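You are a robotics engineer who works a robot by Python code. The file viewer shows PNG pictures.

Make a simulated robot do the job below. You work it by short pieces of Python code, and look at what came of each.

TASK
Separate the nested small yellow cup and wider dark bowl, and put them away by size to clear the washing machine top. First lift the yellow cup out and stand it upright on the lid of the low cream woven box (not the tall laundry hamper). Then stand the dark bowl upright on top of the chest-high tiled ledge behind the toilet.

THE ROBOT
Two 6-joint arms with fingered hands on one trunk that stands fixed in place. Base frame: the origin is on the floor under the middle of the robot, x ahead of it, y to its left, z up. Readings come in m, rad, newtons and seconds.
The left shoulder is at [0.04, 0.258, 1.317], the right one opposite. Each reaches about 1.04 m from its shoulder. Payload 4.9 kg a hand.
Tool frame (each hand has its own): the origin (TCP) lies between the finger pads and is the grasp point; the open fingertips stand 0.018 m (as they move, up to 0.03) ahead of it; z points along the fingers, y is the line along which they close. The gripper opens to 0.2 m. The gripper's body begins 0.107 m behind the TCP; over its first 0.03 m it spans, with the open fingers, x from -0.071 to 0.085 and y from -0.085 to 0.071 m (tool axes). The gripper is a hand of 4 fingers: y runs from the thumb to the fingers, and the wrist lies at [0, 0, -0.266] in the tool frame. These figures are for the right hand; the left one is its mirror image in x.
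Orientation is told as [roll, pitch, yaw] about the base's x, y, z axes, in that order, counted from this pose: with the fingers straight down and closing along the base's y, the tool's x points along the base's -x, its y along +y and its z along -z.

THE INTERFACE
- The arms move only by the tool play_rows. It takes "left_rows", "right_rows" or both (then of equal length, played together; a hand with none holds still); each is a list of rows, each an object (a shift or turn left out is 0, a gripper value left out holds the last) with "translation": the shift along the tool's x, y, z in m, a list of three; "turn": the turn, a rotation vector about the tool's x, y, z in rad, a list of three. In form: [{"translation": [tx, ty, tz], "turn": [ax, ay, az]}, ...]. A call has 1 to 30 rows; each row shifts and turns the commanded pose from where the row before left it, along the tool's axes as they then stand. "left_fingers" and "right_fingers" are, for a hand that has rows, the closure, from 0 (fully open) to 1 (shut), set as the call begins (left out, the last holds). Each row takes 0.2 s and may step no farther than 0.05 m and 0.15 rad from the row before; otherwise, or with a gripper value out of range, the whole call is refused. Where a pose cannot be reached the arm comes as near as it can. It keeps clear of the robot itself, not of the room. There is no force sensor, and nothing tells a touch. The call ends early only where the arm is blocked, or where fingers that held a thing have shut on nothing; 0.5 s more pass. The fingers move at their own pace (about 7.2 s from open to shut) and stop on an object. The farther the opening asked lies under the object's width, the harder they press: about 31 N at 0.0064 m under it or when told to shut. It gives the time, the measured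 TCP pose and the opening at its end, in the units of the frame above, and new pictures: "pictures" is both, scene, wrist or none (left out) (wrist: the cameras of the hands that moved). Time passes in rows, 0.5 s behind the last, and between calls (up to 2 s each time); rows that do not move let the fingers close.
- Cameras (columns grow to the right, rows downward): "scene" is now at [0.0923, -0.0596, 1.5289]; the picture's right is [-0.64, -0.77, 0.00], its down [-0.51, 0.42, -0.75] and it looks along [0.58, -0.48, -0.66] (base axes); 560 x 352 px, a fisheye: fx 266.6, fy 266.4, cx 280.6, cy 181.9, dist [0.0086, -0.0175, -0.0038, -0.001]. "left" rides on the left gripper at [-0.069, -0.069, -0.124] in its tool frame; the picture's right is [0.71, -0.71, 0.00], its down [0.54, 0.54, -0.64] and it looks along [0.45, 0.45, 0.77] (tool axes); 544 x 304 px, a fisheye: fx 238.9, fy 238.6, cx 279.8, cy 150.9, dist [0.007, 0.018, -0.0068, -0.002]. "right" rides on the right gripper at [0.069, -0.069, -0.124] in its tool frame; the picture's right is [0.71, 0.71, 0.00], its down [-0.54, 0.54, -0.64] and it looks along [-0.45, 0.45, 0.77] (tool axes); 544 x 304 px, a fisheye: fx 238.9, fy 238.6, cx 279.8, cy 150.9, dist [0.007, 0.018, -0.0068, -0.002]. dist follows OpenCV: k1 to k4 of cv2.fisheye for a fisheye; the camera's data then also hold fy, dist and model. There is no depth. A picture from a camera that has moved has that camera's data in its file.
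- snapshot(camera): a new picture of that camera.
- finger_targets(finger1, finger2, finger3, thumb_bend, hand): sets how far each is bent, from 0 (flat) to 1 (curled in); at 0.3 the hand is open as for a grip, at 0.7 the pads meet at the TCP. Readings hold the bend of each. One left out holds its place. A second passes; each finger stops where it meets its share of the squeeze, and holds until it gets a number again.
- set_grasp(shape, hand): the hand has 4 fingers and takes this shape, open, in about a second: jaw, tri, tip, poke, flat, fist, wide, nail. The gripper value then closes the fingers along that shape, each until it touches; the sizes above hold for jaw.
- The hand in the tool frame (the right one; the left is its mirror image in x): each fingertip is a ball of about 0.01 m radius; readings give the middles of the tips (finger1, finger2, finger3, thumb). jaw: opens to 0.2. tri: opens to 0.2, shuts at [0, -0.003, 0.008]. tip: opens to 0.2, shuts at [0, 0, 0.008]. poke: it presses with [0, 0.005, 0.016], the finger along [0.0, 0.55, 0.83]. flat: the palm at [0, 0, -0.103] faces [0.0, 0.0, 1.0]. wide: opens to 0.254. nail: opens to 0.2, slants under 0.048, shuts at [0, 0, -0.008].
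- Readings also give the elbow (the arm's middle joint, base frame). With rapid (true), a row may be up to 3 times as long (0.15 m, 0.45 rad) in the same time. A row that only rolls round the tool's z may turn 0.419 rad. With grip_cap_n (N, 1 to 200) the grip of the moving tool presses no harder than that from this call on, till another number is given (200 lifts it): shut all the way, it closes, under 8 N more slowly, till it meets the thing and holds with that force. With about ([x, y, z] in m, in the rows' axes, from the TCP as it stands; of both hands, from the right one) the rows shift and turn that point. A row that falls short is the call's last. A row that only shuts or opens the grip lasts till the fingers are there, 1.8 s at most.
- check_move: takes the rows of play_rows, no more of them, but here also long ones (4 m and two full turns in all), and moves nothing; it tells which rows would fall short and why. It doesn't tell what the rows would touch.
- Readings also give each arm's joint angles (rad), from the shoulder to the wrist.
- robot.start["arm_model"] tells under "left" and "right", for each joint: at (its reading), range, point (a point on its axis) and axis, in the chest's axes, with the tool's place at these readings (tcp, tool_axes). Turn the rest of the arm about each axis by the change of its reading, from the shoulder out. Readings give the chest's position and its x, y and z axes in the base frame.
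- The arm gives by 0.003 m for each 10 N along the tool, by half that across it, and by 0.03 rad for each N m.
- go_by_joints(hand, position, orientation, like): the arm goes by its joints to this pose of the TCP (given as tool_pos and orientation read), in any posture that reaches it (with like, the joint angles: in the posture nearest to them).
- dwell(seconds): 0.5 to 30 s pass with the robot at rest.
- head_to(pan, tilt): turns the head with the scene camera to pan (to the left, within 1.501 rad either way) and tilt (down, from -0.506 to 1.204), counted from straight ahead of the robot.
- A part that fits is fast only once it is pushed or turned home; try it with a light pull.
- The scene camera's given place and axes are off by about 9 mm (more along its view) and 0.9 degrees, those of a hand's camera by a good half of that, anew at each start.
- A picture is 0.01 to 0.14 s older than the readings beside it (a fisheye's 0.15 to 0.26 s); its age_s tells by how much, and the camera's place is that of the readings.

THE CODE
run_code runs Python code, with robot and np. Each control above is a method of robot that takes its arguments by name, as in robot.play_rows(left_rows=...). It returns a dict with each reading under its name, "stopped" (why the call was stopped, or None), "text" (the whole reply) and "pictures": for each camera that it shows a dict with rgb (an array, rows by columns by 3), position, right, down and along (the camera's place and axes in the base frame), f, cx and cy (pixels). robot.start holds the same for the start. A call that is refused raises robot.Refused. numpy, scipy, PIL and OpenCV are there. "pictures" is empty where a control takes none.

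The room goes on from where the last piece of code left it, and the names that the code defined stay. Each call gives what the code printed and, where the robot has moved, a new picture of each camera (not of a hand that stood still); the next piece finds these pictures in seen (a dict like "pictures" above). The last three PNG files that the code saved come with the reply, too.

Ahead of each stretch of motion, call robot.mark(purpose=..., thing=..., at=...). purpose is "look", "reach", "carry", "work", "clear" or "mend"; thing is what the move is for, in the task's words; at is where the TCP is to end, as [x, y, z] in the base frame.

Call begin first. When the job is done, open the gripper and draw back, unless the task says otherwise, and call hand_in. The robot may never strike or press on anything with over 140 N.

Request:
begin()

```text
The code runs in /workdir/runs/start0.
time: 0.0
left_tool_pos: [0.603, 0.2584, 0.8934]
left_orientation: [0.0, -0.003, 0.001]
left_finger_gap: 0.1999
left_shape: jaw
left_bend: [0.3, 0.3, 0.3, 0.3]
left_fingertips: [[-0.1102, -0.0001, 0.0078], [-0.0001, 0.1096, 0.0081], [0.1098, -0.0003, 0.0081], [-0.0001, -0.1103, 0.007]]
left_joint angles: [0.466, 0.0, 0.0, 1.599, 1.847, 2.861, -2.866]
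left_elbow: [0.2356, 0.2571, 0.9963]
right_tool_pos: [0.4432, -0.5054, 1.3997]
right_orientation: [-0.001, -0.001, -0.439]
right_finger_gap: 0.1998
right_shape: jaw
right_bend: [0.3, 0.3, 0.3, 0.3]
right_fingertips: [[0.1087, -0.0002, 0.0084], [-0.0007, 0.1095, 0.0079], [-0.109, 0.0005, 0.0083], [-0.0006, -0.1104, 0.0072]]
right_joint angles: [0.084, 2.477, 0.0, 1.587, -1.333, 2.012, 1.351]
right_elbow: [0.0476, -0.4894, 1.6099]
chest position: [-0.0004, 0.0008, 1.3169]
chest axes: [[1.0, 0.0, 0.0], [0.0, 1.0, 0.0], [0.0, 0.0, 1.0]]
head pan, tilt: [-0.689, 0.723]
at 0 s; pictures: scene, right, left
```

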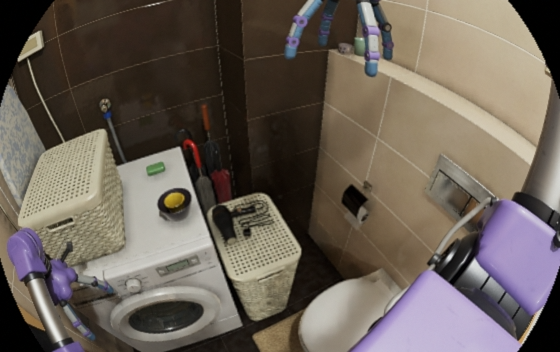

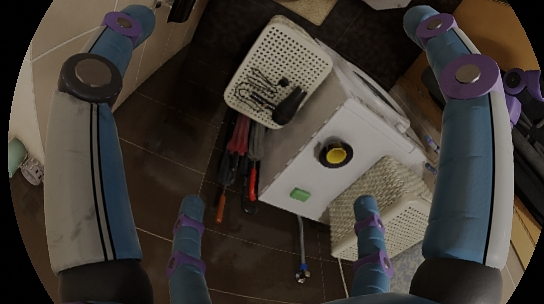

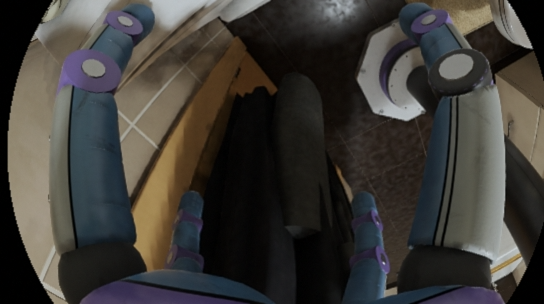

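```python
s=robot.start
print(s.keys())
print(s['text'])
import pprint
pprint.pprint(s['arm_model'])
for k,v in s['pictures'].items():
    print(k,{a:(b if a!='rgb' else b.shape) for a,b in v.items()})
from PIL import Image
for k,v in s['pictures'].items():
    im=Image.fromarray(v['rgb']); im.resize((im.width*3,im.height*3),Image.BICUBIC).save(k+'0.png')
```

```text
dict_keys(['stopped', 'text', 'time', 'left_tool_pos', 'left_orientation', 'left_finger_gap', 'left_shape', 'left_bend', 'left_fingertips', 'left_joint angles', 'left_elbow', 'right_tool_pos', 'right_orientation', 'right_finger_gap', 'right_shape', 'right_bend', 'right_fingertips', 'right_joint angles', 'right_elbow', 'chest position', 'chest axes', 'head pan, tilt', 'pictures', 'arm_model'])
time: 0.0
left_tool_pos: [0.603, 0.2584, 0.8934]
left_orientation: [0.0, -0.003, 0.001]
left_finger_gap: 0.1999
left_shape: jaw
left_bend: [0.3, 0.3, 0.3, 0.3]
left_fingertips: [[-0.1102, -0.0001, 0.0078], [-0.0001, 0.1096, 0.0081], [0.1098, -0.0003, 0.0081], [-0.0001, -0.1103, 0.007]]
left_joint angles: [0.466, 0.0, 0.0, 1.599, 1.847, 2.861, -2.866]
left_elbow: [0.2356, 0.2571, 0.9963]
right_tool_pos: [0.4432, -0.5054, 1.3997]
right_orientation: [-0.001, -0.001, -0.439]
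right_finger_gap: 0.1998
right_shape: jaw
right_bend: [0.3, 0.3, 0.3, 0.3]
right_fingertips: [[0.1087, -0.0002, 0.0084], [-0.0007, 0.1095, 0.0079], [-0.109, 0.0005, 0.0083], [-0.0006, -0.1104, 0.0072]]
right_joint angles: [0.084, 2.477, 0.0, 1.587, -1.333, 2.012, 1.351]
right_elbow: [0.0476, -0.4894, 1.6099]
chest position: [-0.0004, 0.0008, 1.3169]
chest axes: [[1.0, 0.0, 0.0], [0.0, 1.0, 0.0], [0.0, 0.0, 1.0]]
head pan, tilt: [-0.689, 0.723]
{'left': {'at': [0.46635, 0.0, 0.0, 1.5982, 1.84691, 2.8599, -2.86548],
          'axis': [[0.0, -1.0, 0.0],
                   [0.8932, 0.0, 0.4496],
                   [0.0, 0.0, 0.0],
                   [0.0, -1.0, -0.0001],
                   [-0.8806, 0.0, -0.4738],
                   [-0.8352, 0.2361, 0.4967],
                   [-0.0042, -0.0001, 1.0]],
          'point': [[0.04, 0.1816, 0.0],
                    [0.04, 0.2581, 0.0],
                    [0.0903, 0.2581, -0.1],
                    [0.237, 0.2581, -0.3186],
                    [0.3647, 0.2581, -0.2871],
                    [0.6029, 0.2581, -0.1589],
                    [0.6031, 0.2581, -0.2139]],
          'range': [[-1.15192, 2.96706],
                    [-0.40143, 2.56563],
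                    [0.0, 0.0],
                    [0.03491, 2.51327],
                    [-2.86234, 2.86234],
                    [-2.86234, 2.86234],
                    [-3.00197, 3.00197]],
          'slides': [False, False, False, False, False, False, False],
          'tcp': [0.604, 0.2581, -0.4246],
          'tool_axes': [[-1.0, 0.0001, -0.0042],
                        [0.0001, 1.0, 0.0001],
                        [0.0042, 0.0001, -1.0]]},
 'right': {'at': [0.08343, 2.47627, 0.0, 1.5872, -1.33308, 2.01271, 1.35019],
           'axis': [[0.0, -1.0, 0.0],
                    [-0.9965, 0.0, -0.0833],
                    [0.0, 0.0, 0.0],
                    [-0.0514, 0.7867, 0.6152],
                    [0.9975, 0.0101, 0.0705],
                    [0.5298, 0.6849, -0.5001],
                    [0.0, 0.0001, -1.0]],
           'point': [[0.04, -0.1817, 0.0],
                     [0.04, -0.2581, 0.0],
                     [0.0327, -0.3272, 0.0878],
                     [0.0482, -0.4885, 0.2953],
                     [0.1736, -0.5074, 0.33],
                     [0.4434, -0.5047, 0.349],
                     [0.4434, -0.5047, 0.294]],
           'range': [[-1.15192, 2.96706],
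                     [-0.40143, 2.56563],
                     [0.0, 0.0],
                     [0.03491, 2.51327],
                     [-2.86234, 2.86234],
                     [-2.86234, 2.86234],
                     [-3.00197, 3.00197]],
           'slides': [False, False, False, False, False, False, False],
           'tcp': [0.4434, -0.5047, 0.0833],
           'tool_axes': [[-0.9057, 0.4239, 0.0],
                         [0.4239, 0.9057, 0.0],
                         [0.0, 0.0001, -1.0]]}}
scene {'position': array([ 0.0923, -0.0596,  1.5289]), 'right': array([-0.6356, -0.772 ,  0.    ]), 'down': array([-0.51  ,  0.4199, -0.7507]), 'along': array([ 0.5795, -0.4772, -0.6607]), 'f': 266.6, 'cx': 280.6, 'cy': 181.9, 'fy': 266.4, 'dist': array([ 0.0086, -0.0175, -0.0038, -0.001 ]), 'model': 'fisheye', 'age_s': 0.237, 'rgb': (352, 560, 3)}
right {'position': array([ 0.3515, -0.5391,  1.524 ]), 'right': array([-3.399e-01,  9.405e-01,  4.000e-04]), 'down': array([0.7205, 0.26  , 0.643 ]), 'along': array([ 0.6046,  0.2188, -0.7659]), 'f': 238.9, 'cx': 279.8, 'cy': 150.9, 'fy': 238.6, 'dist': array([ 0.007 ,  0.018 , -0.0068, -0.002 ]), 'model': 'fisheye', 'age_s': 0.169, 'rgb': (304, 544, 3)}
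left {'position': array([0.6716, 0.1904, 1.0167]), 'right': array([-0.7076, -0.7067, -0.003 ]), 'down': array([-0.5436,  0.5416,  0.6412]), 'along': array([-0.4515,  0.4553, -0.7674]), 'f': 238.9, 'cx': 279.8, 'cy': 150.9, 'fy': 238.6, 'dist': array([ 0.007 ,  0.018 , -0.0068, -0.002 ]), 'model': 'fisheye', 'age_s': 0.186, 'rgb': (304, 544, 3)}
at 0 s; pictures: scene0.png, right0.png, left0.png
```

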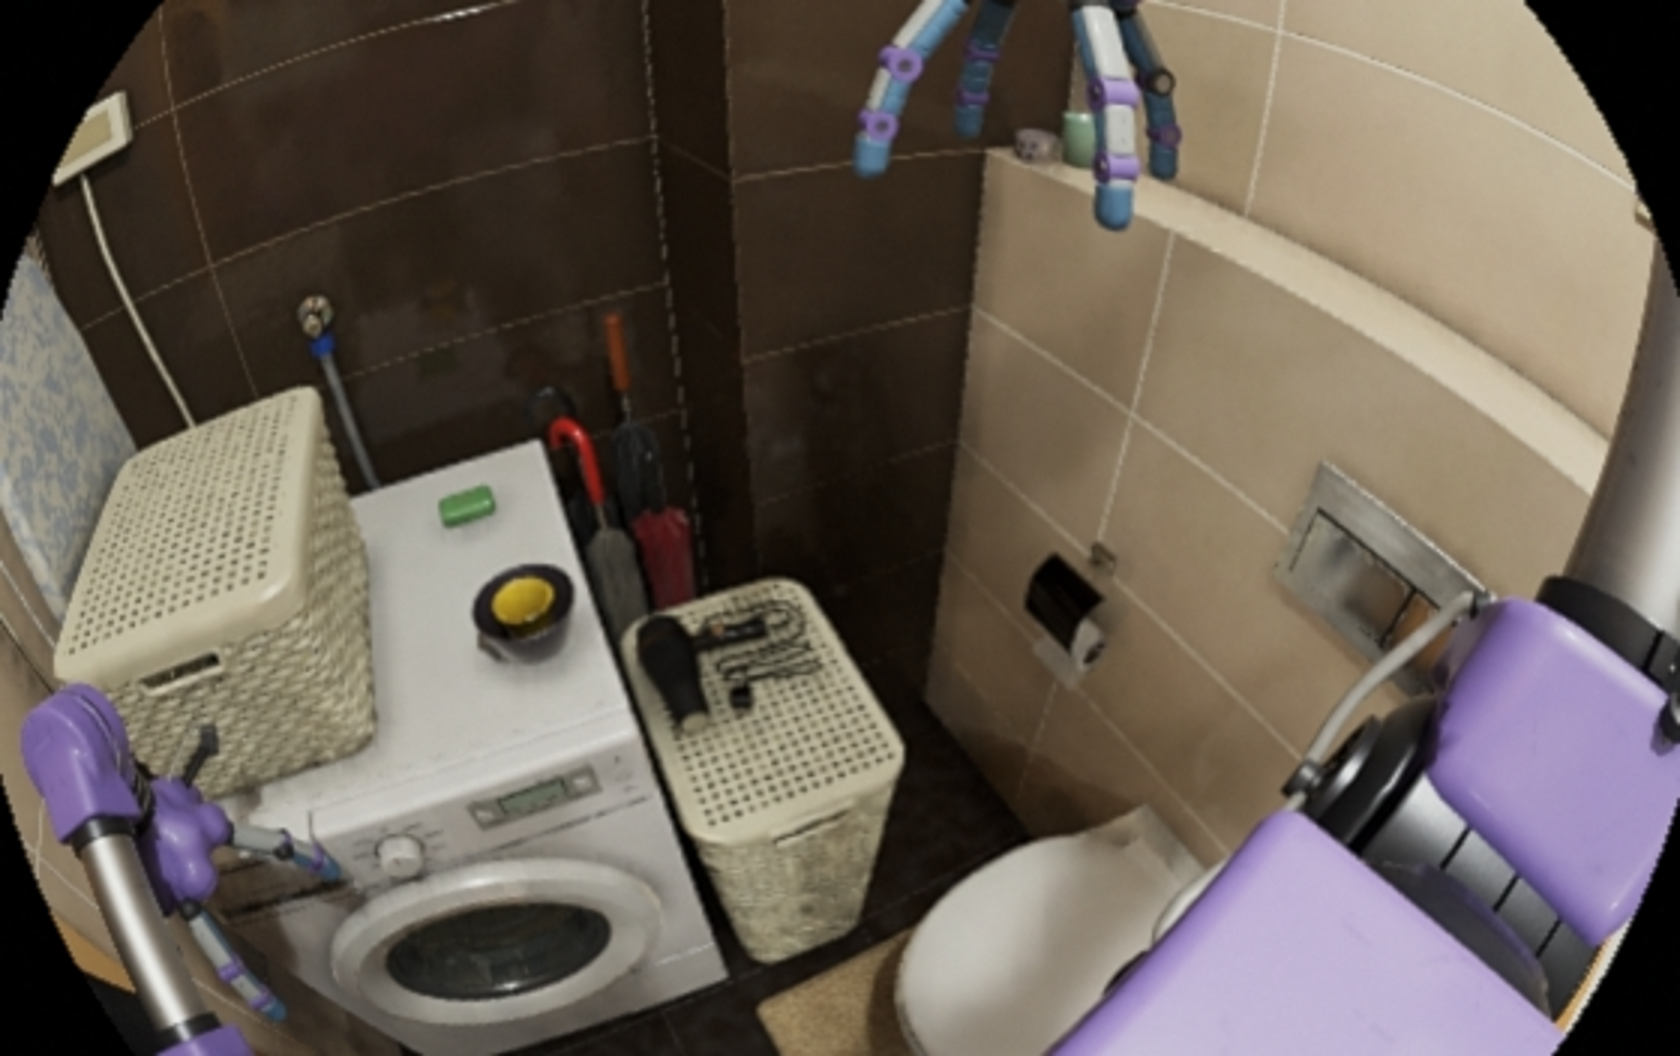

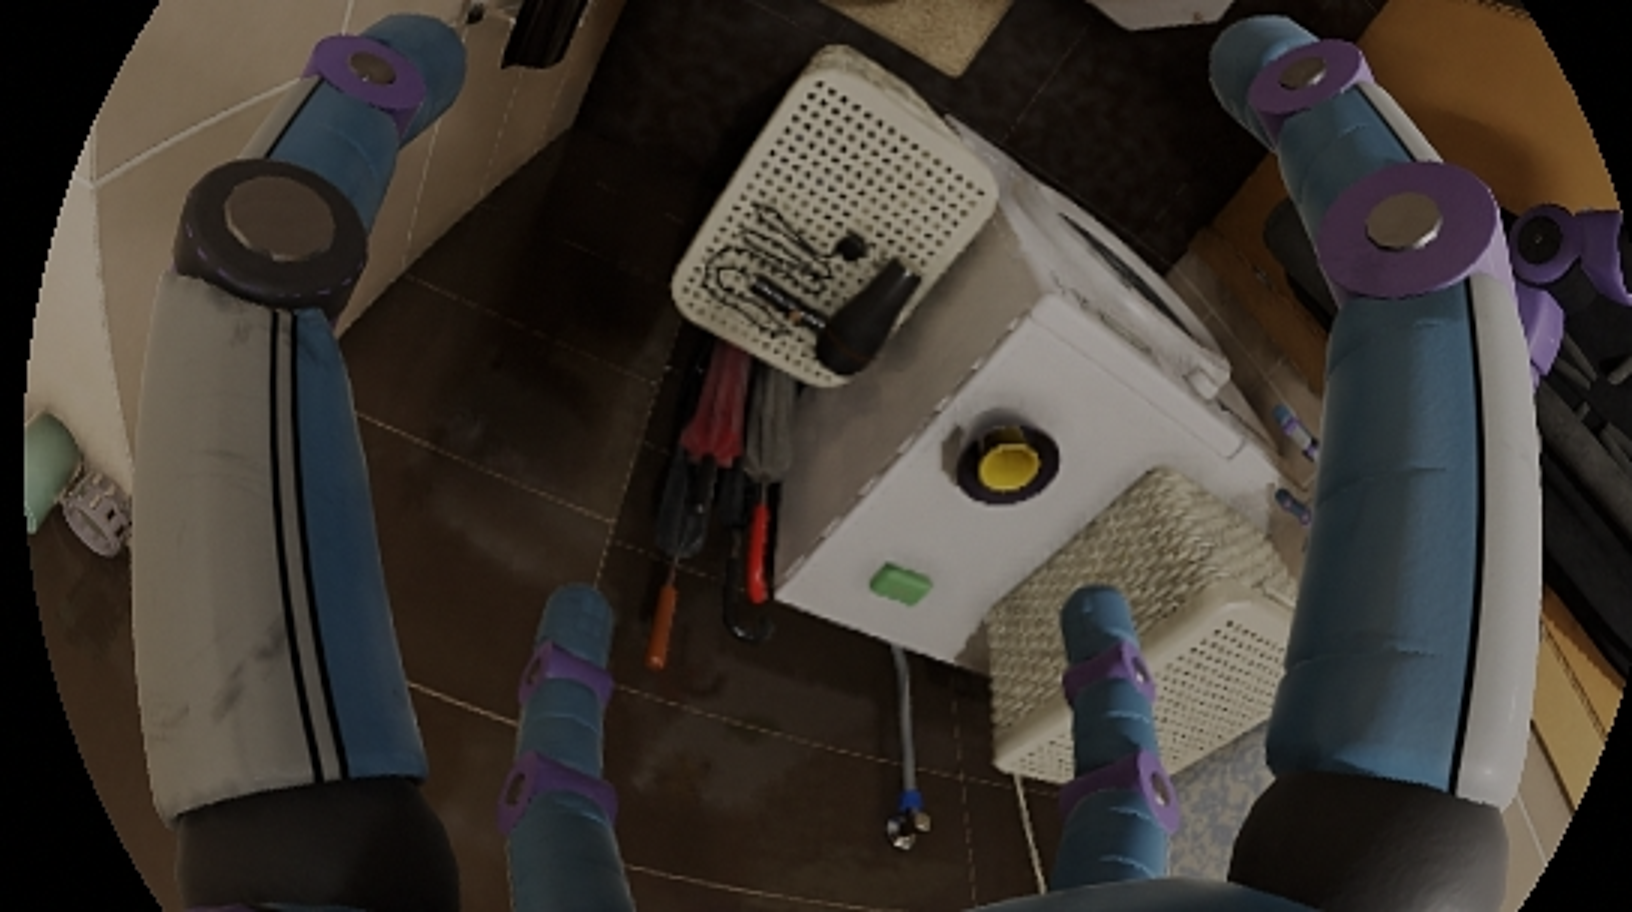

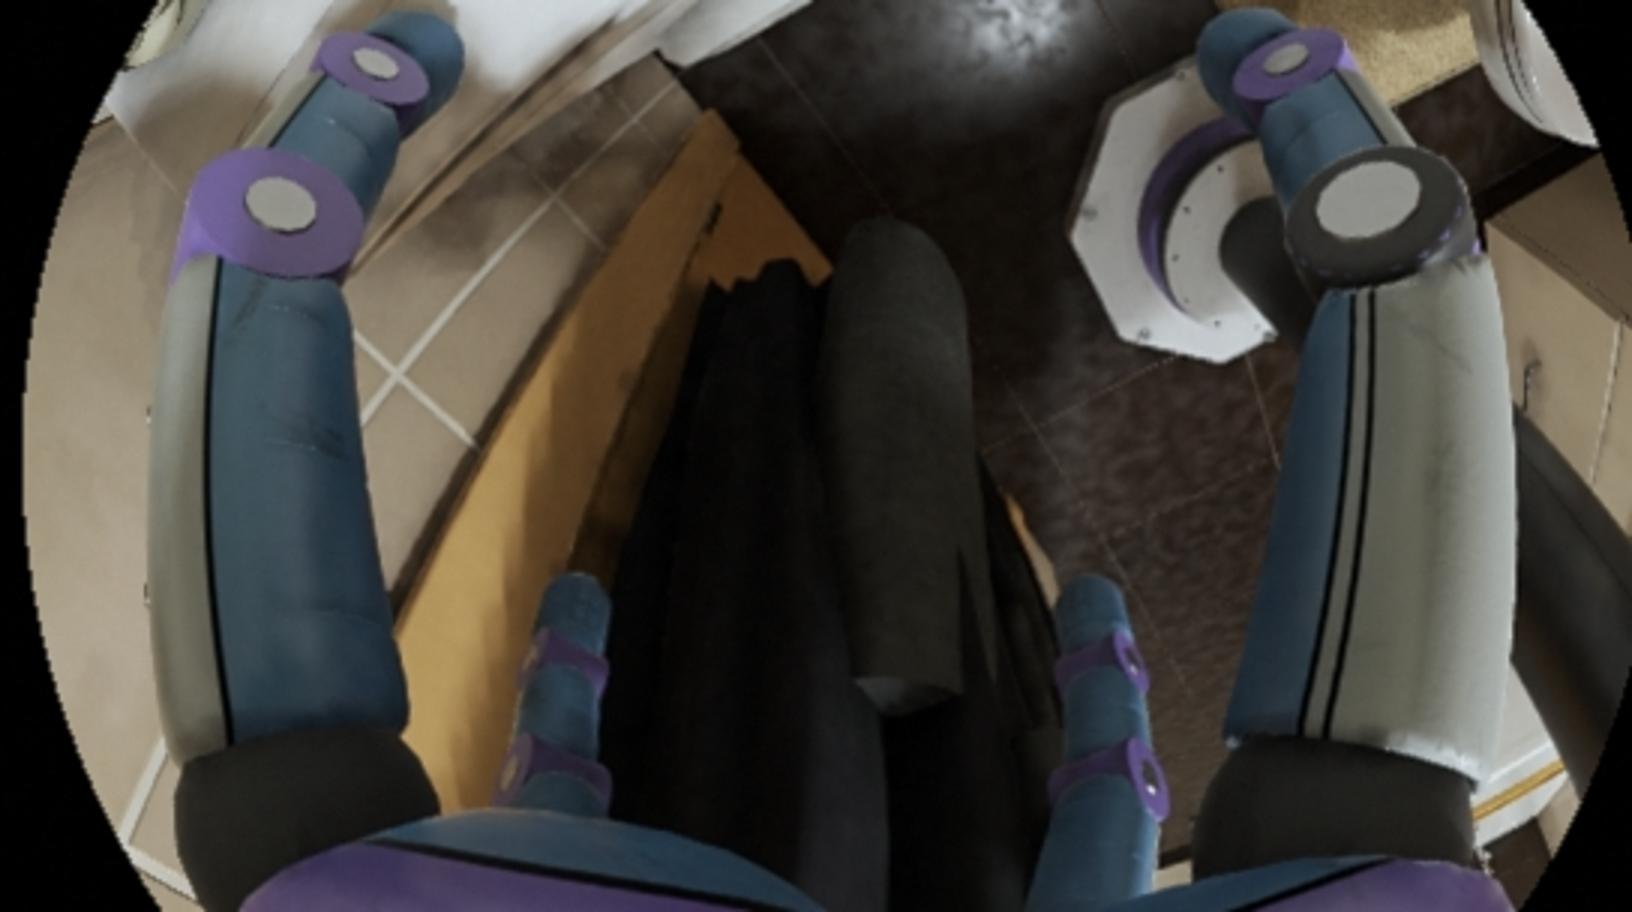

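```python
import cv2
from scipy.spatial.transform import Rotation as Rot
from scipy.optimize import least_squares
def ray(c,u,v):
    x=(u-c['cx'])/c['f']; y=(v-c['cy'])/c['fy']; td=np.hypot(x,y); k=c['dist']; t=td
    for _ in range(20):
        f=t*(1+k[0]*t**2+k[1]*t**4+k[2]*t**6+k[3]*t**8)-td
        df=1+3*k[0]*t**2+5*k[1]*t**4+7*k[2]*t**6+9*k[3]*t**8
        t-=f/df
    s=np.sin(t)/td if td>1e-9 else 1
    d=np.array(c['right'])*x*s+np.array(c['down'])*y*s+np.array(c['along'])*np.cos(t)
    return d/np.linalg.norm(d)
def proj(c,P):
    P=np.atleast_2d(P)-c['position']
    x=P@c['right'];y=P@c['down'];z=P@c['along']
    r=np.hypot(x,y);t=np.arctan2(r,z);k=c['dist']
    td=t*(1+k[0]*t**2+k[1]*t**4+k[2]*t**6+k[3]*t**8)
    return np.stack([c['cx']+c['f']*td*x/np.maximum(r,1e-9),c['cy']+c['fy']*td*y/np.maximum(r,1e-9)],-1)
def tri(obs):
    A=np.zeros((3,3));b=np.zeros(3);L=[]
    for c,u,v in obs:
        d=ray(c,u,v);M=np.eye(3)-np.outer(d,d);A+=M;b+=M@c['position'];L.append((M,c['position']))
    p=np.linalg.solve(A,b)
    return p.round(4),[round(float(np.linalg.norm(M@(p-o))),4) for M,o in L]
def onz(c,u,v,z):
    d=ray(c,u,v);return c['position']+d*(z-c['position'][2])/d[2]
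def crop(c,u0,v0,u1,v1,name,sc=10,gamma=1.0,pts=None,step=10):
    im=c['rgb'][v0:v1,u0:u1].astype(float)/255
    im=(im**gamma*255).astype(np.uint8)
    im=cv2.resize(im,None,fx=sc,fy=sc,interpolation=cv2.INTER_CUBIC)
    for u in range((u0//step+1)*step,u1,step):
        x=int((u-u0+.5)*sc);cv2.line(im,(x,0),(x,10),(0,255,255),1);cv2.putText(im,str(u),(x-14,24),0,0.45,(0,255,255),1)
    for v in range((v0//step+1)*step,v1,step):
        y=int((v-v0+.5)*sc);cv2.line(im,(0,y),(10,y),(0,255,255),1);cv2.putText(im,str(v),(12,y+5),0,0.45,(0,255,255),1)
    if pts is not None:
        for p in pts:
            cv2.circle(im,(int((p[0]-u0+.5)*sc),int((p[1]-v0+.5)*sc)),1,(255,0,0),-1)
    Image.fromarray(im).save(name)
S0=s['pictures']['scene'];R0=s['pictures']['right'];L0=s['pictures']['left']
crop(S0,135,150,225,240,'a.png',11,0.7)
crop(R0,285,120,375,210,'b.png',11,0.6)
f=lambda x:(x+.5)/3-.5
def t3(a,b): return tri([(S0,f(a[0]),f(a[1])),(R0,f(b[0]),f(b[1]))])
print('cup',t3((523,600),(1008,468)))
print('soap',t3((467,503),(901,585)))
print('wm back corner',t3((540,440),(776,598)))
print('valve',t3((316,315),(905,830)))
print('box',t3((312,390),(1000,768)))
print('plug',t3((741,696),(850,246)))
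print('candle',t3((1037,145),(97,515)))
```

```text
cup (array([ 0.7997, -0.1667,  0.903 ]), [0.0036, 0.0036])
soap (array([ 1.0847, -0.1794,  0.8649]), [0.007, 0.007])
wm back corner (array([ 1.1921, -0.3384,  0.8495]), [0.0051, 0.0051])
valve (array([ 1.3608, -0.0661,  1.1284]), [0.0055, 0.0055])
box (array([ 1.1294, -0.0269,  1.1118]), [0.0002, 0.0002])
plug (array([ 0.7149, -0.3928,  0.6343]), [0.006, 0.006])
candle (array([ 0.7852, -0.9817,  1.2898]), [0.0002, 0.0002])
at 0 s; pictures: a.png, b.png
```

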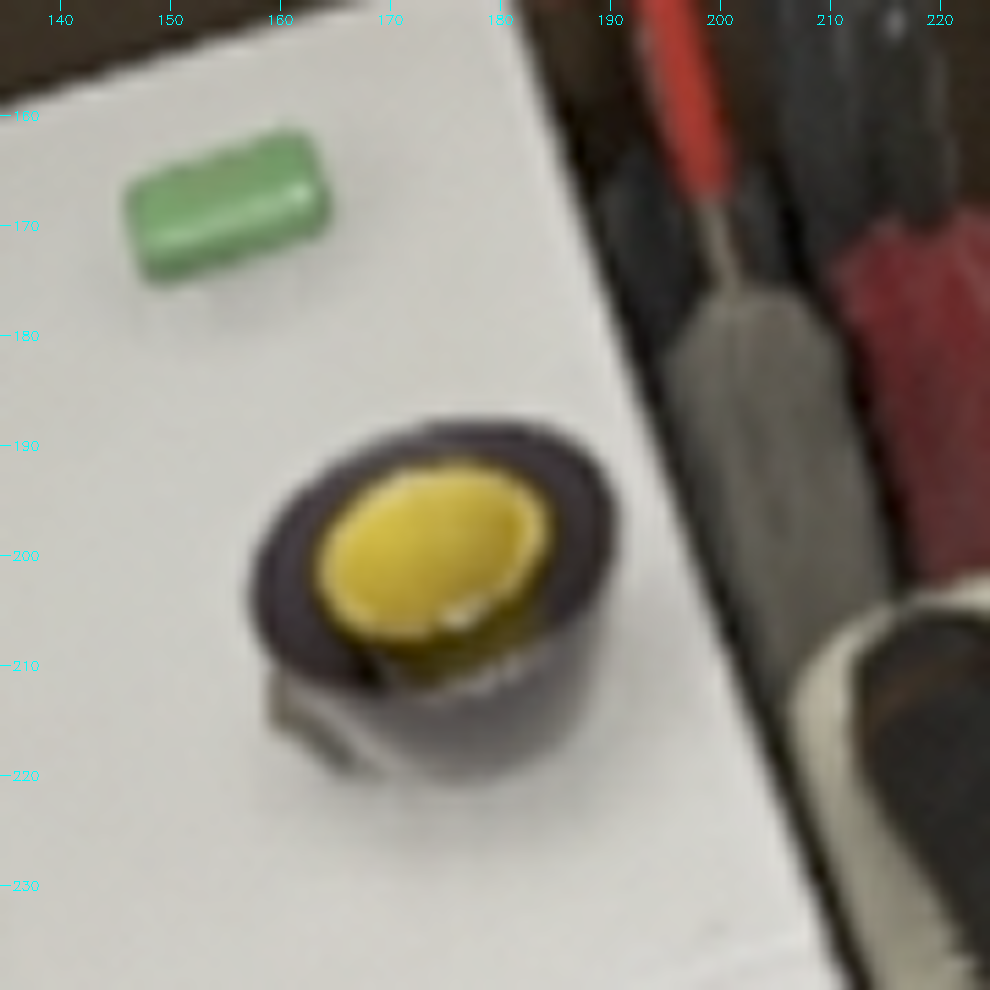

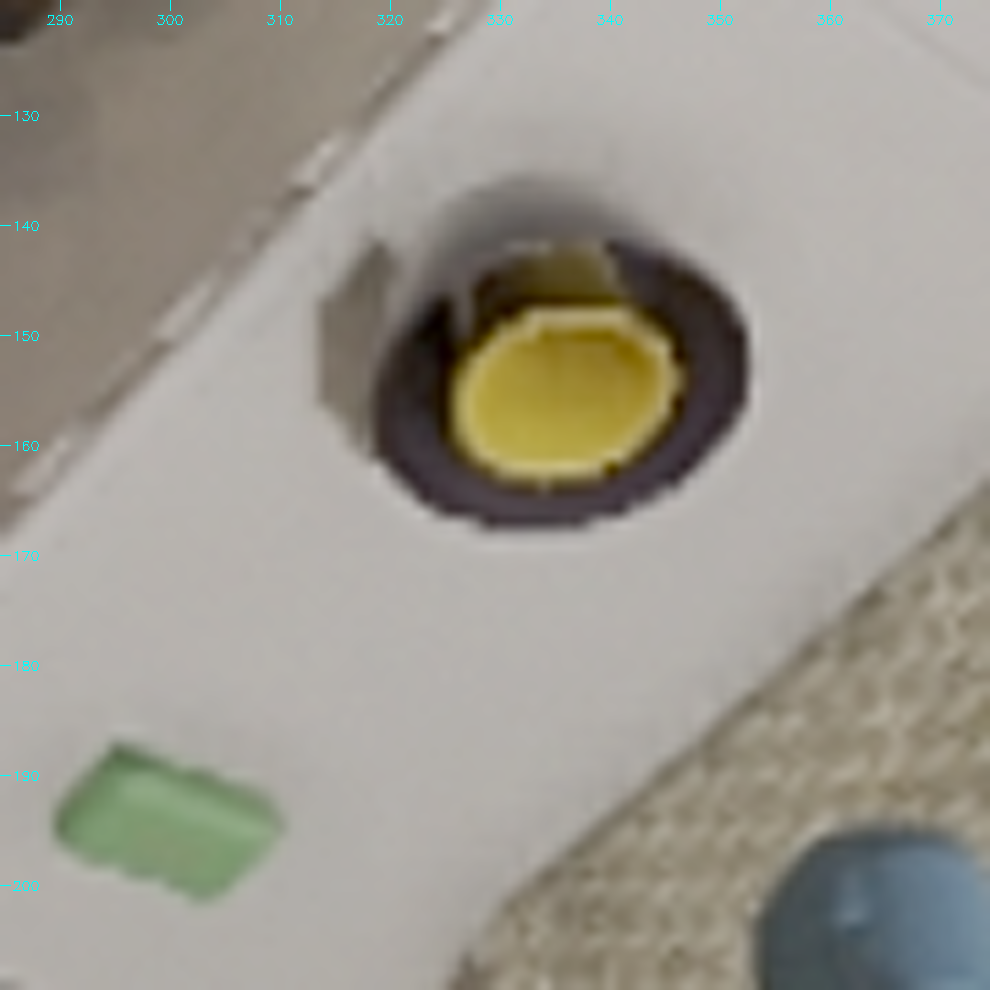

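```python
robot.mark(purpose="look",thing="tiled ledge behind the toilet",at=s['right_tool_pos'])
r=robot.head_to(pan=-1.2,tilt=0.35); S1=r['pictures']['scene']
S1=robot.snapshot(camera='scene')['pictures']['scene']
robot.mark(purpose="look",thing="yellow cup and lid of the low cream woven box",at=s['right_tool_pos'])
r=robot.head_to(pan=-0.1,tilt=0.55); S2=r['pictures']['scene']
S2=robot.snapshot(camera='scene')['pictures']['scene']
def big(c,name,sc=3,gamma=1.0,pts=None):
    crop(c,0,0,c['rgb'].shape[1],c['rgb'].shape[0],name,sc,gamma,pts,step=20)
big(S1,'a.png');big(S2,'b.png')
for c in (S1,S2): print({a:b for a,b in c.items() if a!='rgb'})
print(r['text'])
```

```text
{'position': array([ 0.0578, -0.0981,  1.5662]), 'right': array([-0.9328, -0.3603,  0.    ]), 'down': array([-0.1237,  0.3203, -0.9392]), 'along': array([ 0.3384, -0.8761, -0.3434]), 'f': 266.6, 'cx': 280.6, 'cy': 181.9, 'fy': 266.4, 'dist': array([ 0.0086, -0.0175, -0.0038, -0.001 ]), 'model': 'fisheye', 'age_s': 0.238}
{'position': array([ 0.1202, -0.01  ,  1.5456]), 'right': array([-0.0987, -0.9951,  0.    ]), 'down': array([-0.5202,  0.0516, -0.8525]), 'along': array([ 0.8483, -0.0841, -0.5228]), 'f': 266.6, 'cx': 280.6, 'cy': 181.9, 'fy': 266.4, 'dist': array([ 0.0086, -0.0175, -0.0038, -0.001 ]), 'model': 'fisheye', 'age_s': 0.227}
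time: 3.1
left_tool_pos: [0.603, 0.2583, 0.8934]
left_orientation: [0.0, -0.003, 0.001]
left_finger_gap: 0.1999
left_shape: jaw
left_bend: [0.3, 0.3, 0.3, 0.3]
left_fingertips: [[-0.1102, -0.0001, 0.0078], [-0.0001, 0.1096, 0.0081], [0.1098, -0.0003, 0.0081], [-0.0001, -0.1103, 0.007]]
left_joint angles: [0.466, 0.0, 0.0, 1.599, 1.847, 2.861, -2.866]
left_elbow: [0.2356, 0.2571, 0.9963]
right_tool_pos: [0.4432, -0.5054, 1.3996]
right_orientation: [-0.001, -0.001, -0.439]
right_finger_gap: 0.1998
right_shape: jaw
right_bend: [0.3, 0.3, 0.3, 0.3]
right_fingertips: [[0.1087, -0.0002, 0.0084], [-0.0007, 0.1095, 0.0079], [-0.109, 0.0005, 0.0083], [-0.0006, -0.1104, 0.0072]]
right_joint angles: [0.084, 2.477, 0.0, 1.587, -1.333, 2.012, 1.351]
right_elbow: [0.0476, -0.4894, 1.6099]
chest position: [-0.0004, 0.0008, 1.3169]
chest axes: [[1.0, 0.0, 0.0], [0.0, 1.0, 0.0], [0.0, 0.0, 1.0]]
head pan, tilt: [-0.099, 0.55]
at 3 s; pictures: scene, a.png, b.png
```

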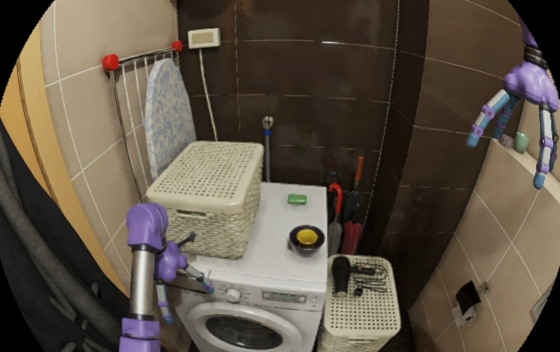

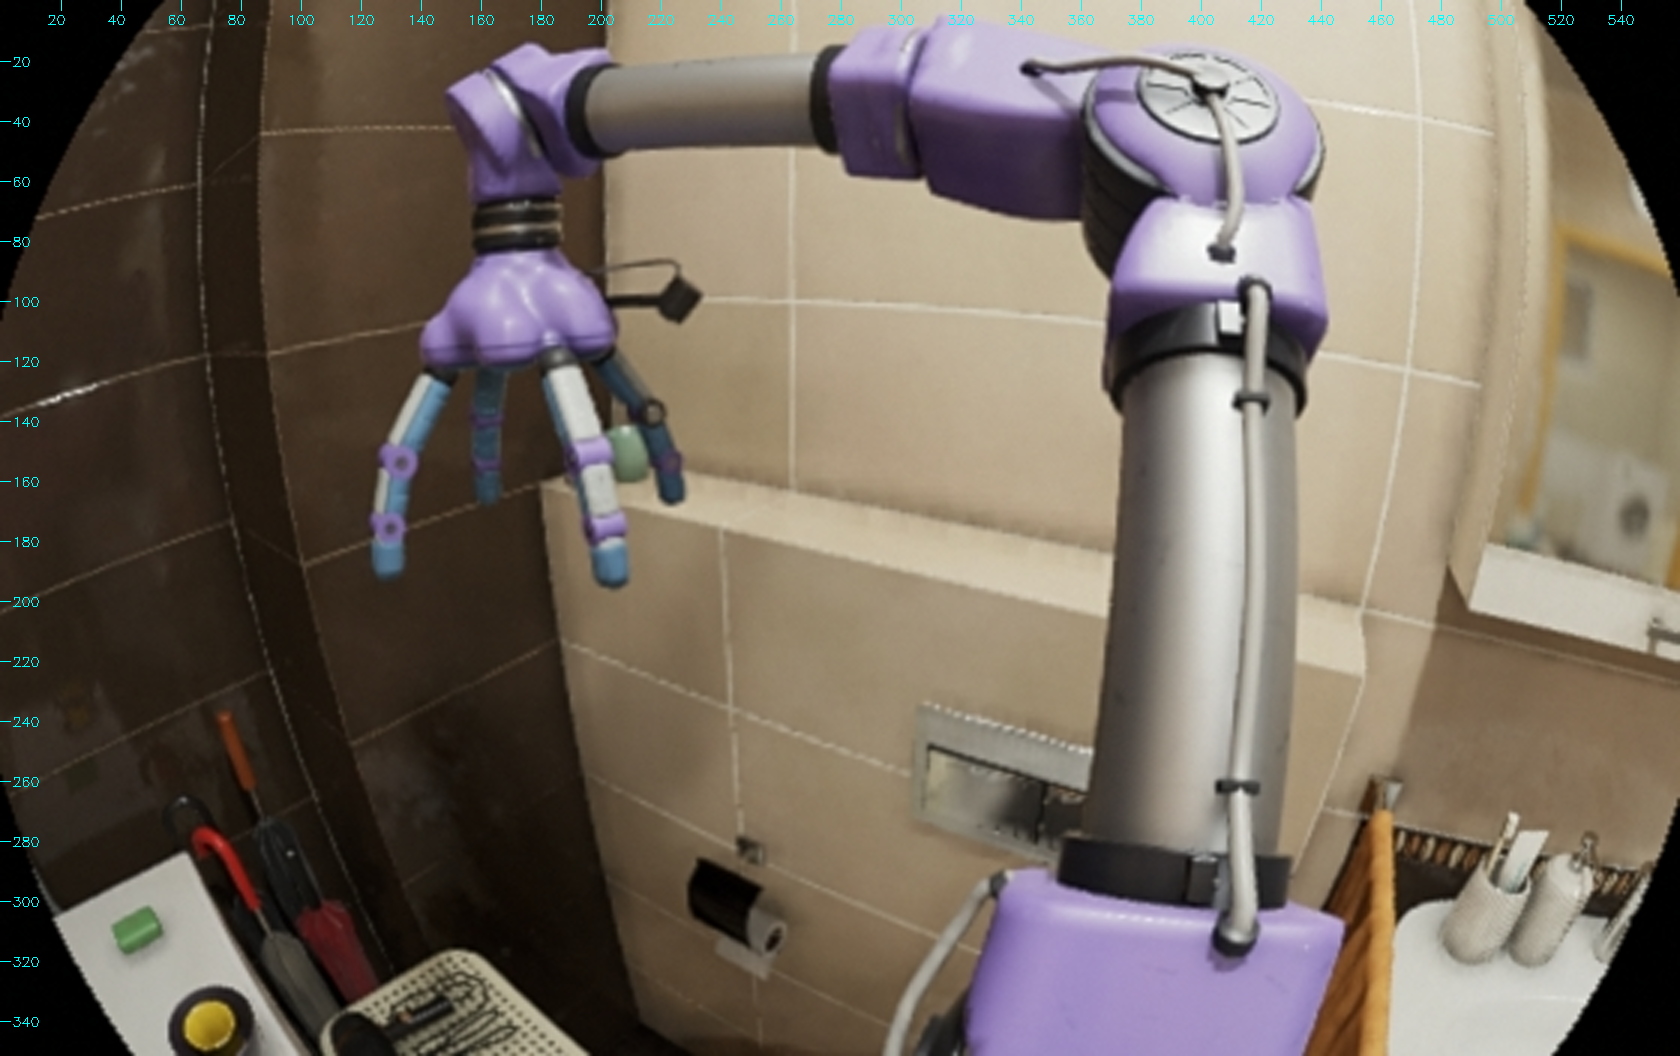

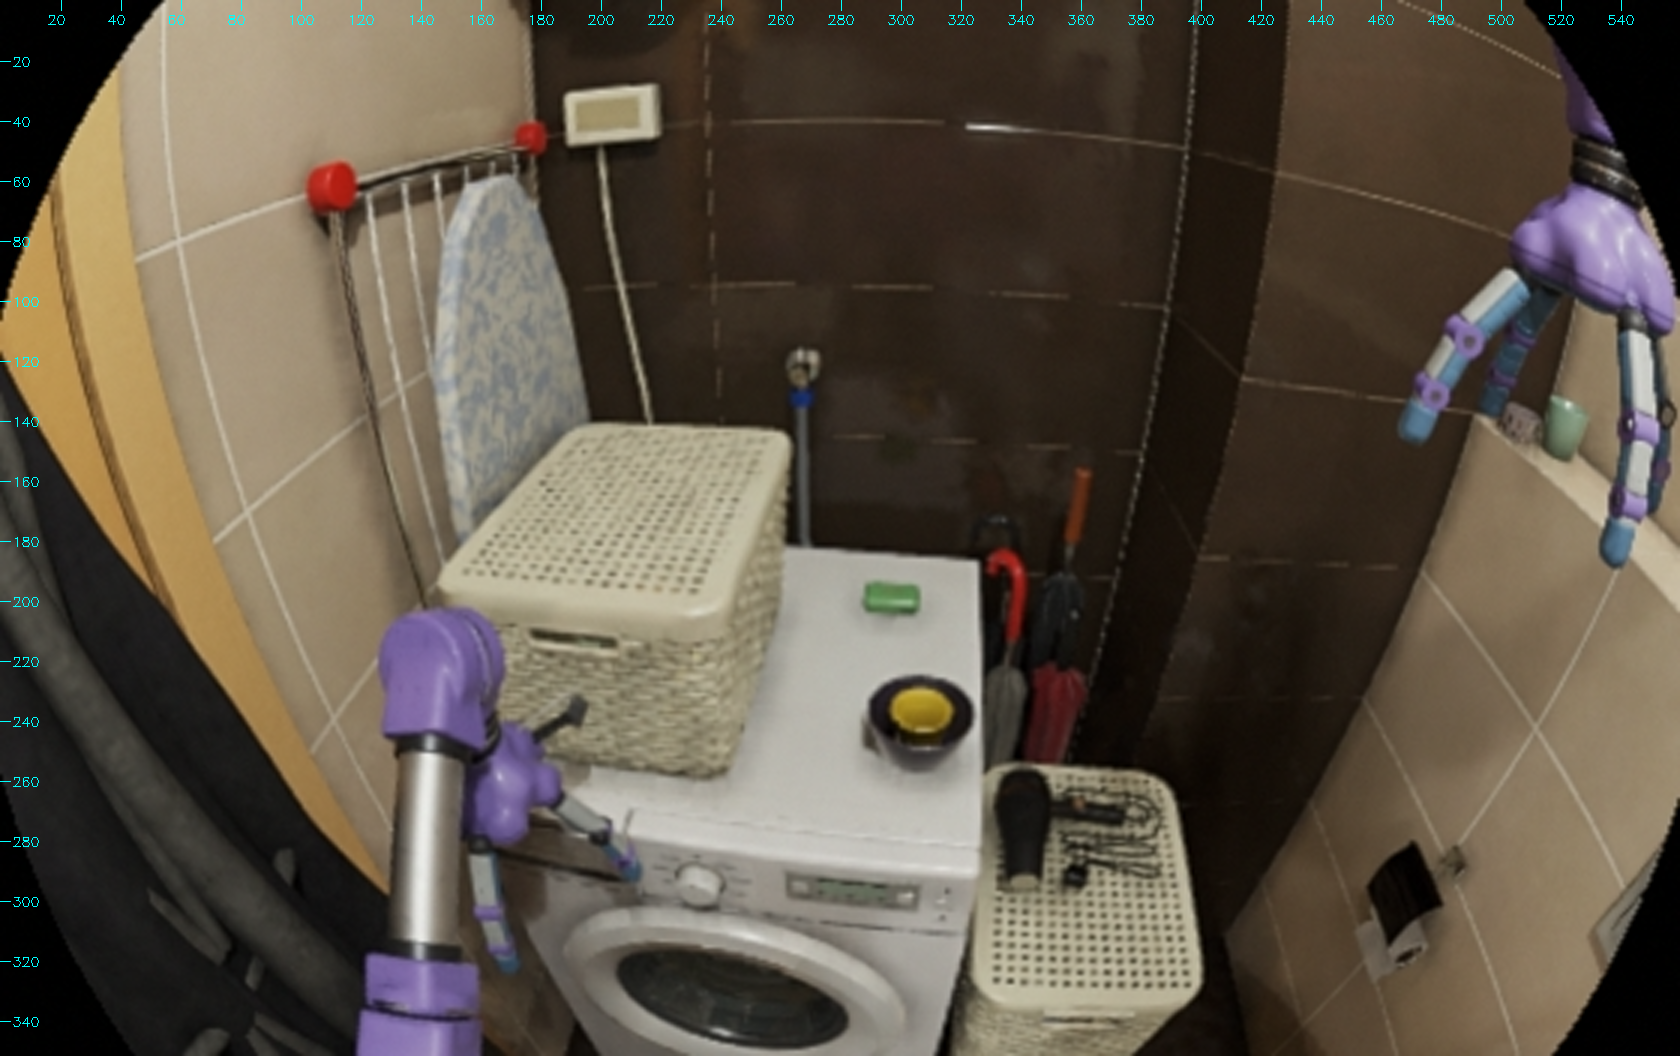

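```python
def avg(cam,n=6):
    cs=[robot.snapshot(camera=cam)['pictures'][cam] for _ in range(n)]
    c=dict(cs[-1]);A=np.array([x['rgb'] for x in cs]).astype(float);print(cam,'std',A.std(0).mean())
    c['rgb']=A.mean(0).round().astype(np.uint8);return c
S2=avg('scene');R0=avg('right');L0=avg('left')
crop(S2,275,205,340,270,'a.png',15,0.6)
big(R0,'b.png',3,0.6)
crop(S1,110,70,240,205,'c.png',8,0.8)
```

```text
scene std 0.672401255453002
right std 2.6646481344500286
left std 2.219738169076431
at 3 s; pictures: a.png, b.png, c.png
```

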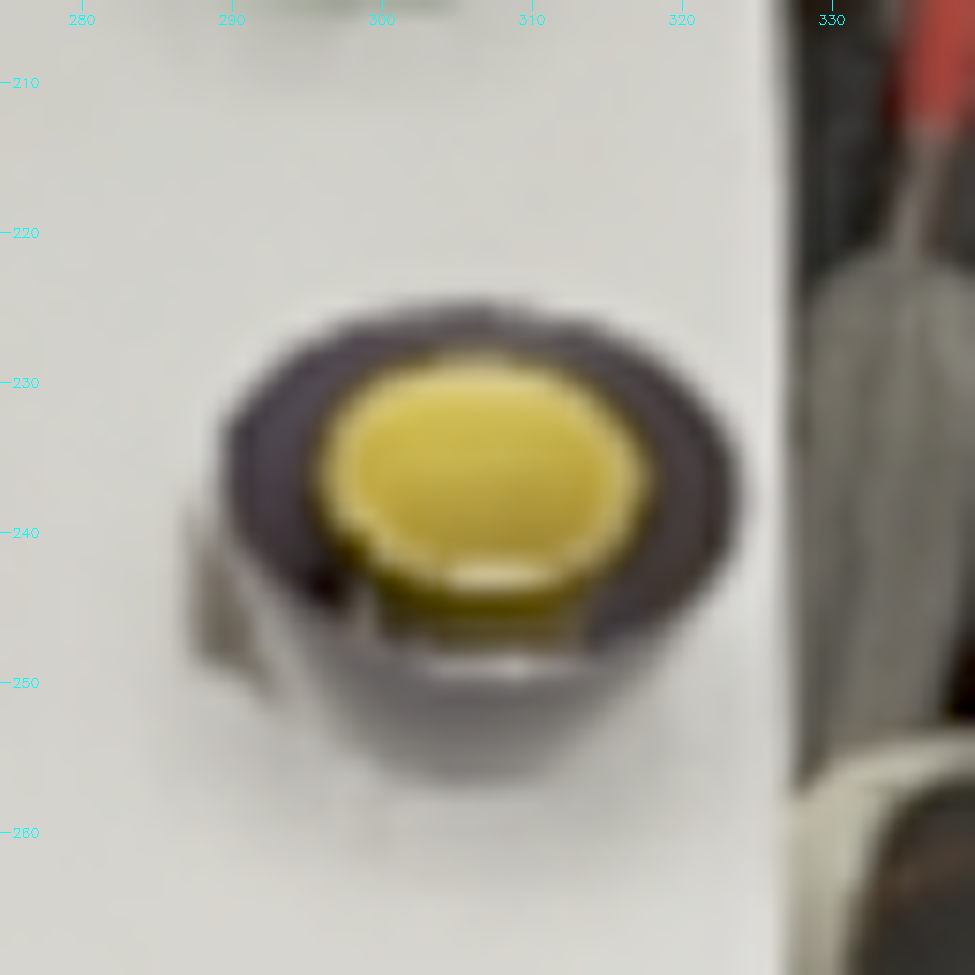

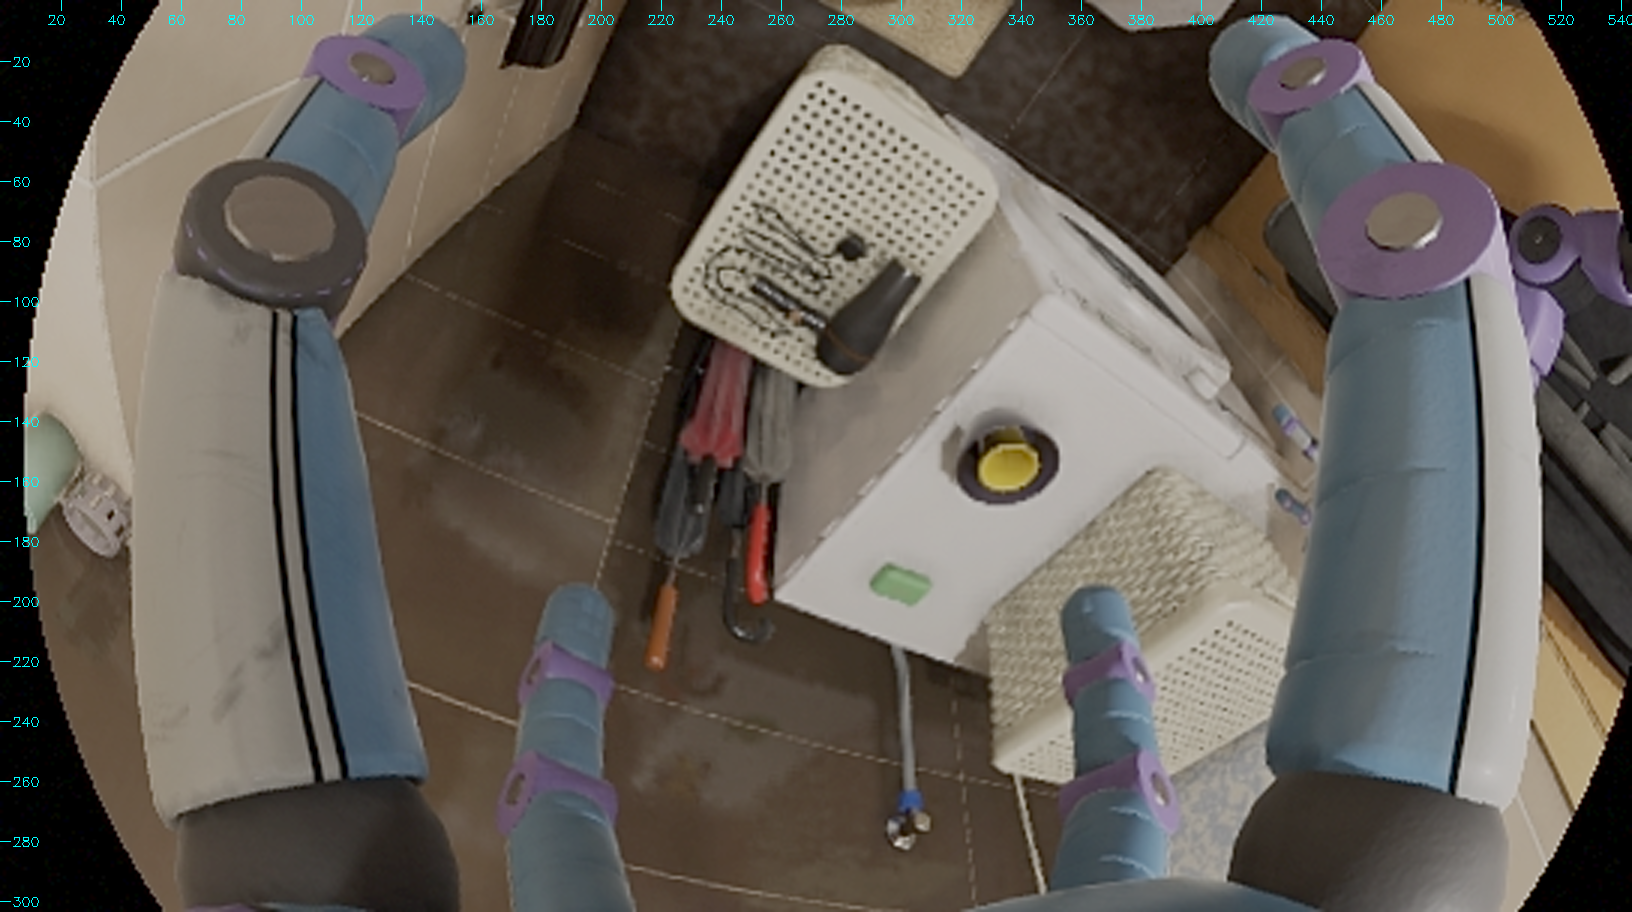

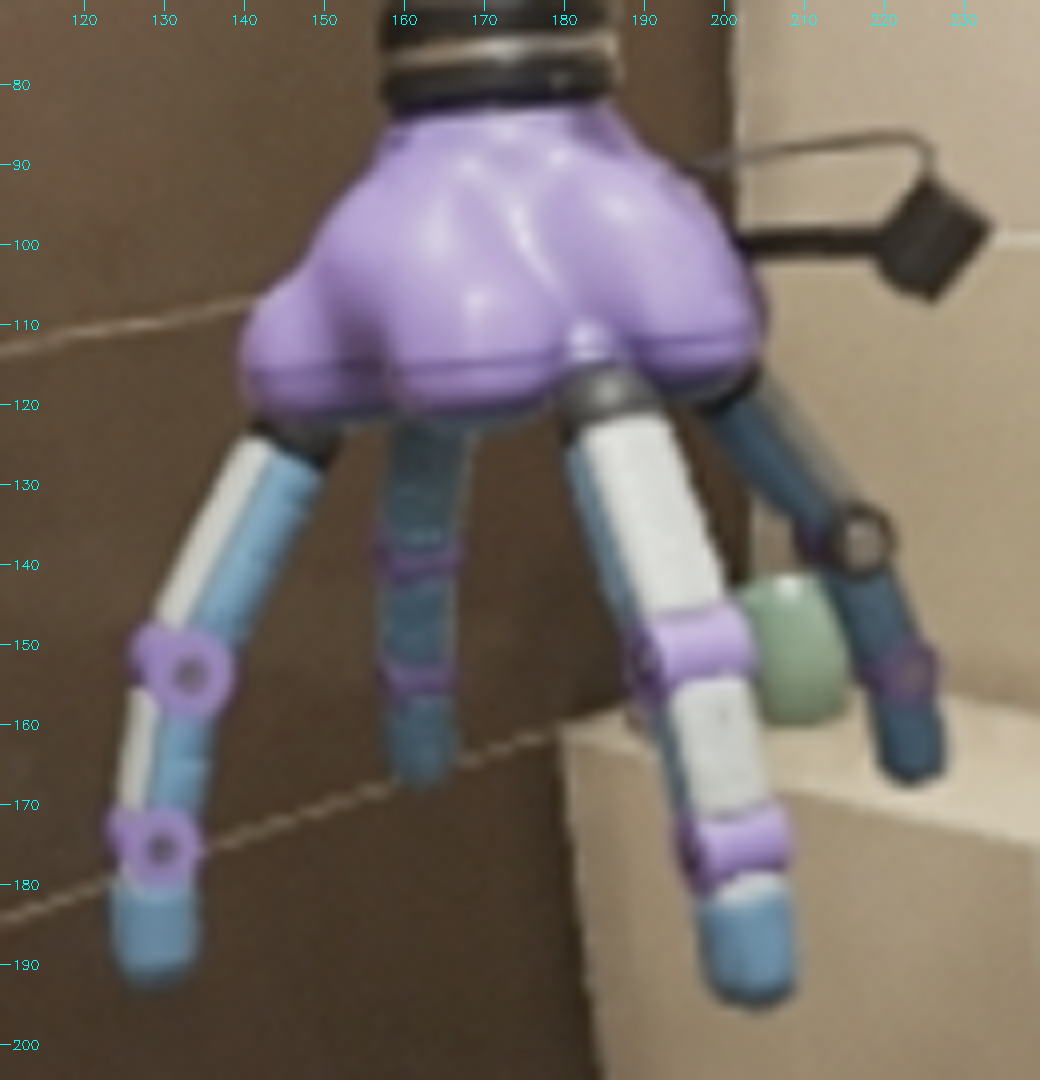

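```python
D0=np.diag([-1.,1,-1])
def Rof(o): return Rot.from_euler('xyz',o).as_matrix()@D0
def oof(R): return Rot.from_matrix(R@D0).as_euler('xyz')
def pose(r,h='right'): return np.array(r[h+'_tool_pos']),Rof(r[h+'_orientation'])
def tips(r,h='right'):
    p,R=pose(r,h);return p+np.array(r[h+'_fingertips'])@R.T
def ball(c,P,rad=0.01,n=24):
    d=P-c['position'];d/=np.linalg.norm(d);a=np.cross(d,[0.1,0.2,1]);a/=np.linalg.norm(a);b=np.cross(d,a)
    t=np.linspace(0,2*np.pi,n,endpoint=False)[:,None]
    return proj(c,P+rad*(np.cos(t)*a+np.sin(t)*b))
print(Rof(r['right_orientation']).T.round(3))
TR=tips(r);TL=tips(r,'left');T=np.vstack([TR,TL])
for n,c in dict(S0=S0,S1=S1,S2=S2,R0=R0).items(): print(n,proj(c,T).round(1).tolist())
def multi(items,name):
    ims=[]
    for it in items:
        crop(*it[:5],'_t.jpg',*it[5:]);ims.append(np.array(Image.open('_t.jpg')))
    H=max(i.shape[0] for i in ims)
    Image.fromarray(np.hstack([np.pad(i,((0,H-i.shape[0]),(0,4),(0,0))) for i in ims])).save(name)
B=lambda c:np.vstack([ball(c,p) for p in T])
multi([(S0,280,10,400,85,7,0.7,B(S0)),(S1,115,140,235,205,7,0.7,B(S1))],'a.png')
multi([(S2,455,110,555,200,8,0.7,B(S2)),(S2,145,260,225,335,8,0.7,B(S2))],'b.png')
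big(R0,'c.png',3,0.6,B(R0))
```

```text
[[-0.905  0.425 -0.001]
 [ 0.425  0.905 -0.001]
 [ 0.    -0.001 -1.   ]]
S0 [[364.6, 72.5], [288.1, 57.4], [319.1, 45.2], [381.6, 56.9], [78.5, 276.4], [61.0, 316.7], [95.3, 334.6], [113.0, 288.6]]
S1 [[205.3, 189.2], [133.8, 187.8], [164.7, 165.5], [224.1, 164.4], [28.3, 410.9], [45.2, 432.7], [71.6, 455.5], [56.1, 425.9]]
S2 [[529.4, 177.1], [464.9, 139.9], [490.7, 132.9], [542.6, 161.5], [183.3, 261.9], [146.2, 286.9], [172.5, 318.2], [212.4, 288.0]]
R0 [[411.3, 32.8], [361.5, 203.0], [199.2, 202.6], [146.0, 32.5], [428.0, 164.6], [458.1, 152.4], [460.4, 124.8], [427.7, 137.8]]
at 3 s; pictures: a.png, b.png, c.png
```

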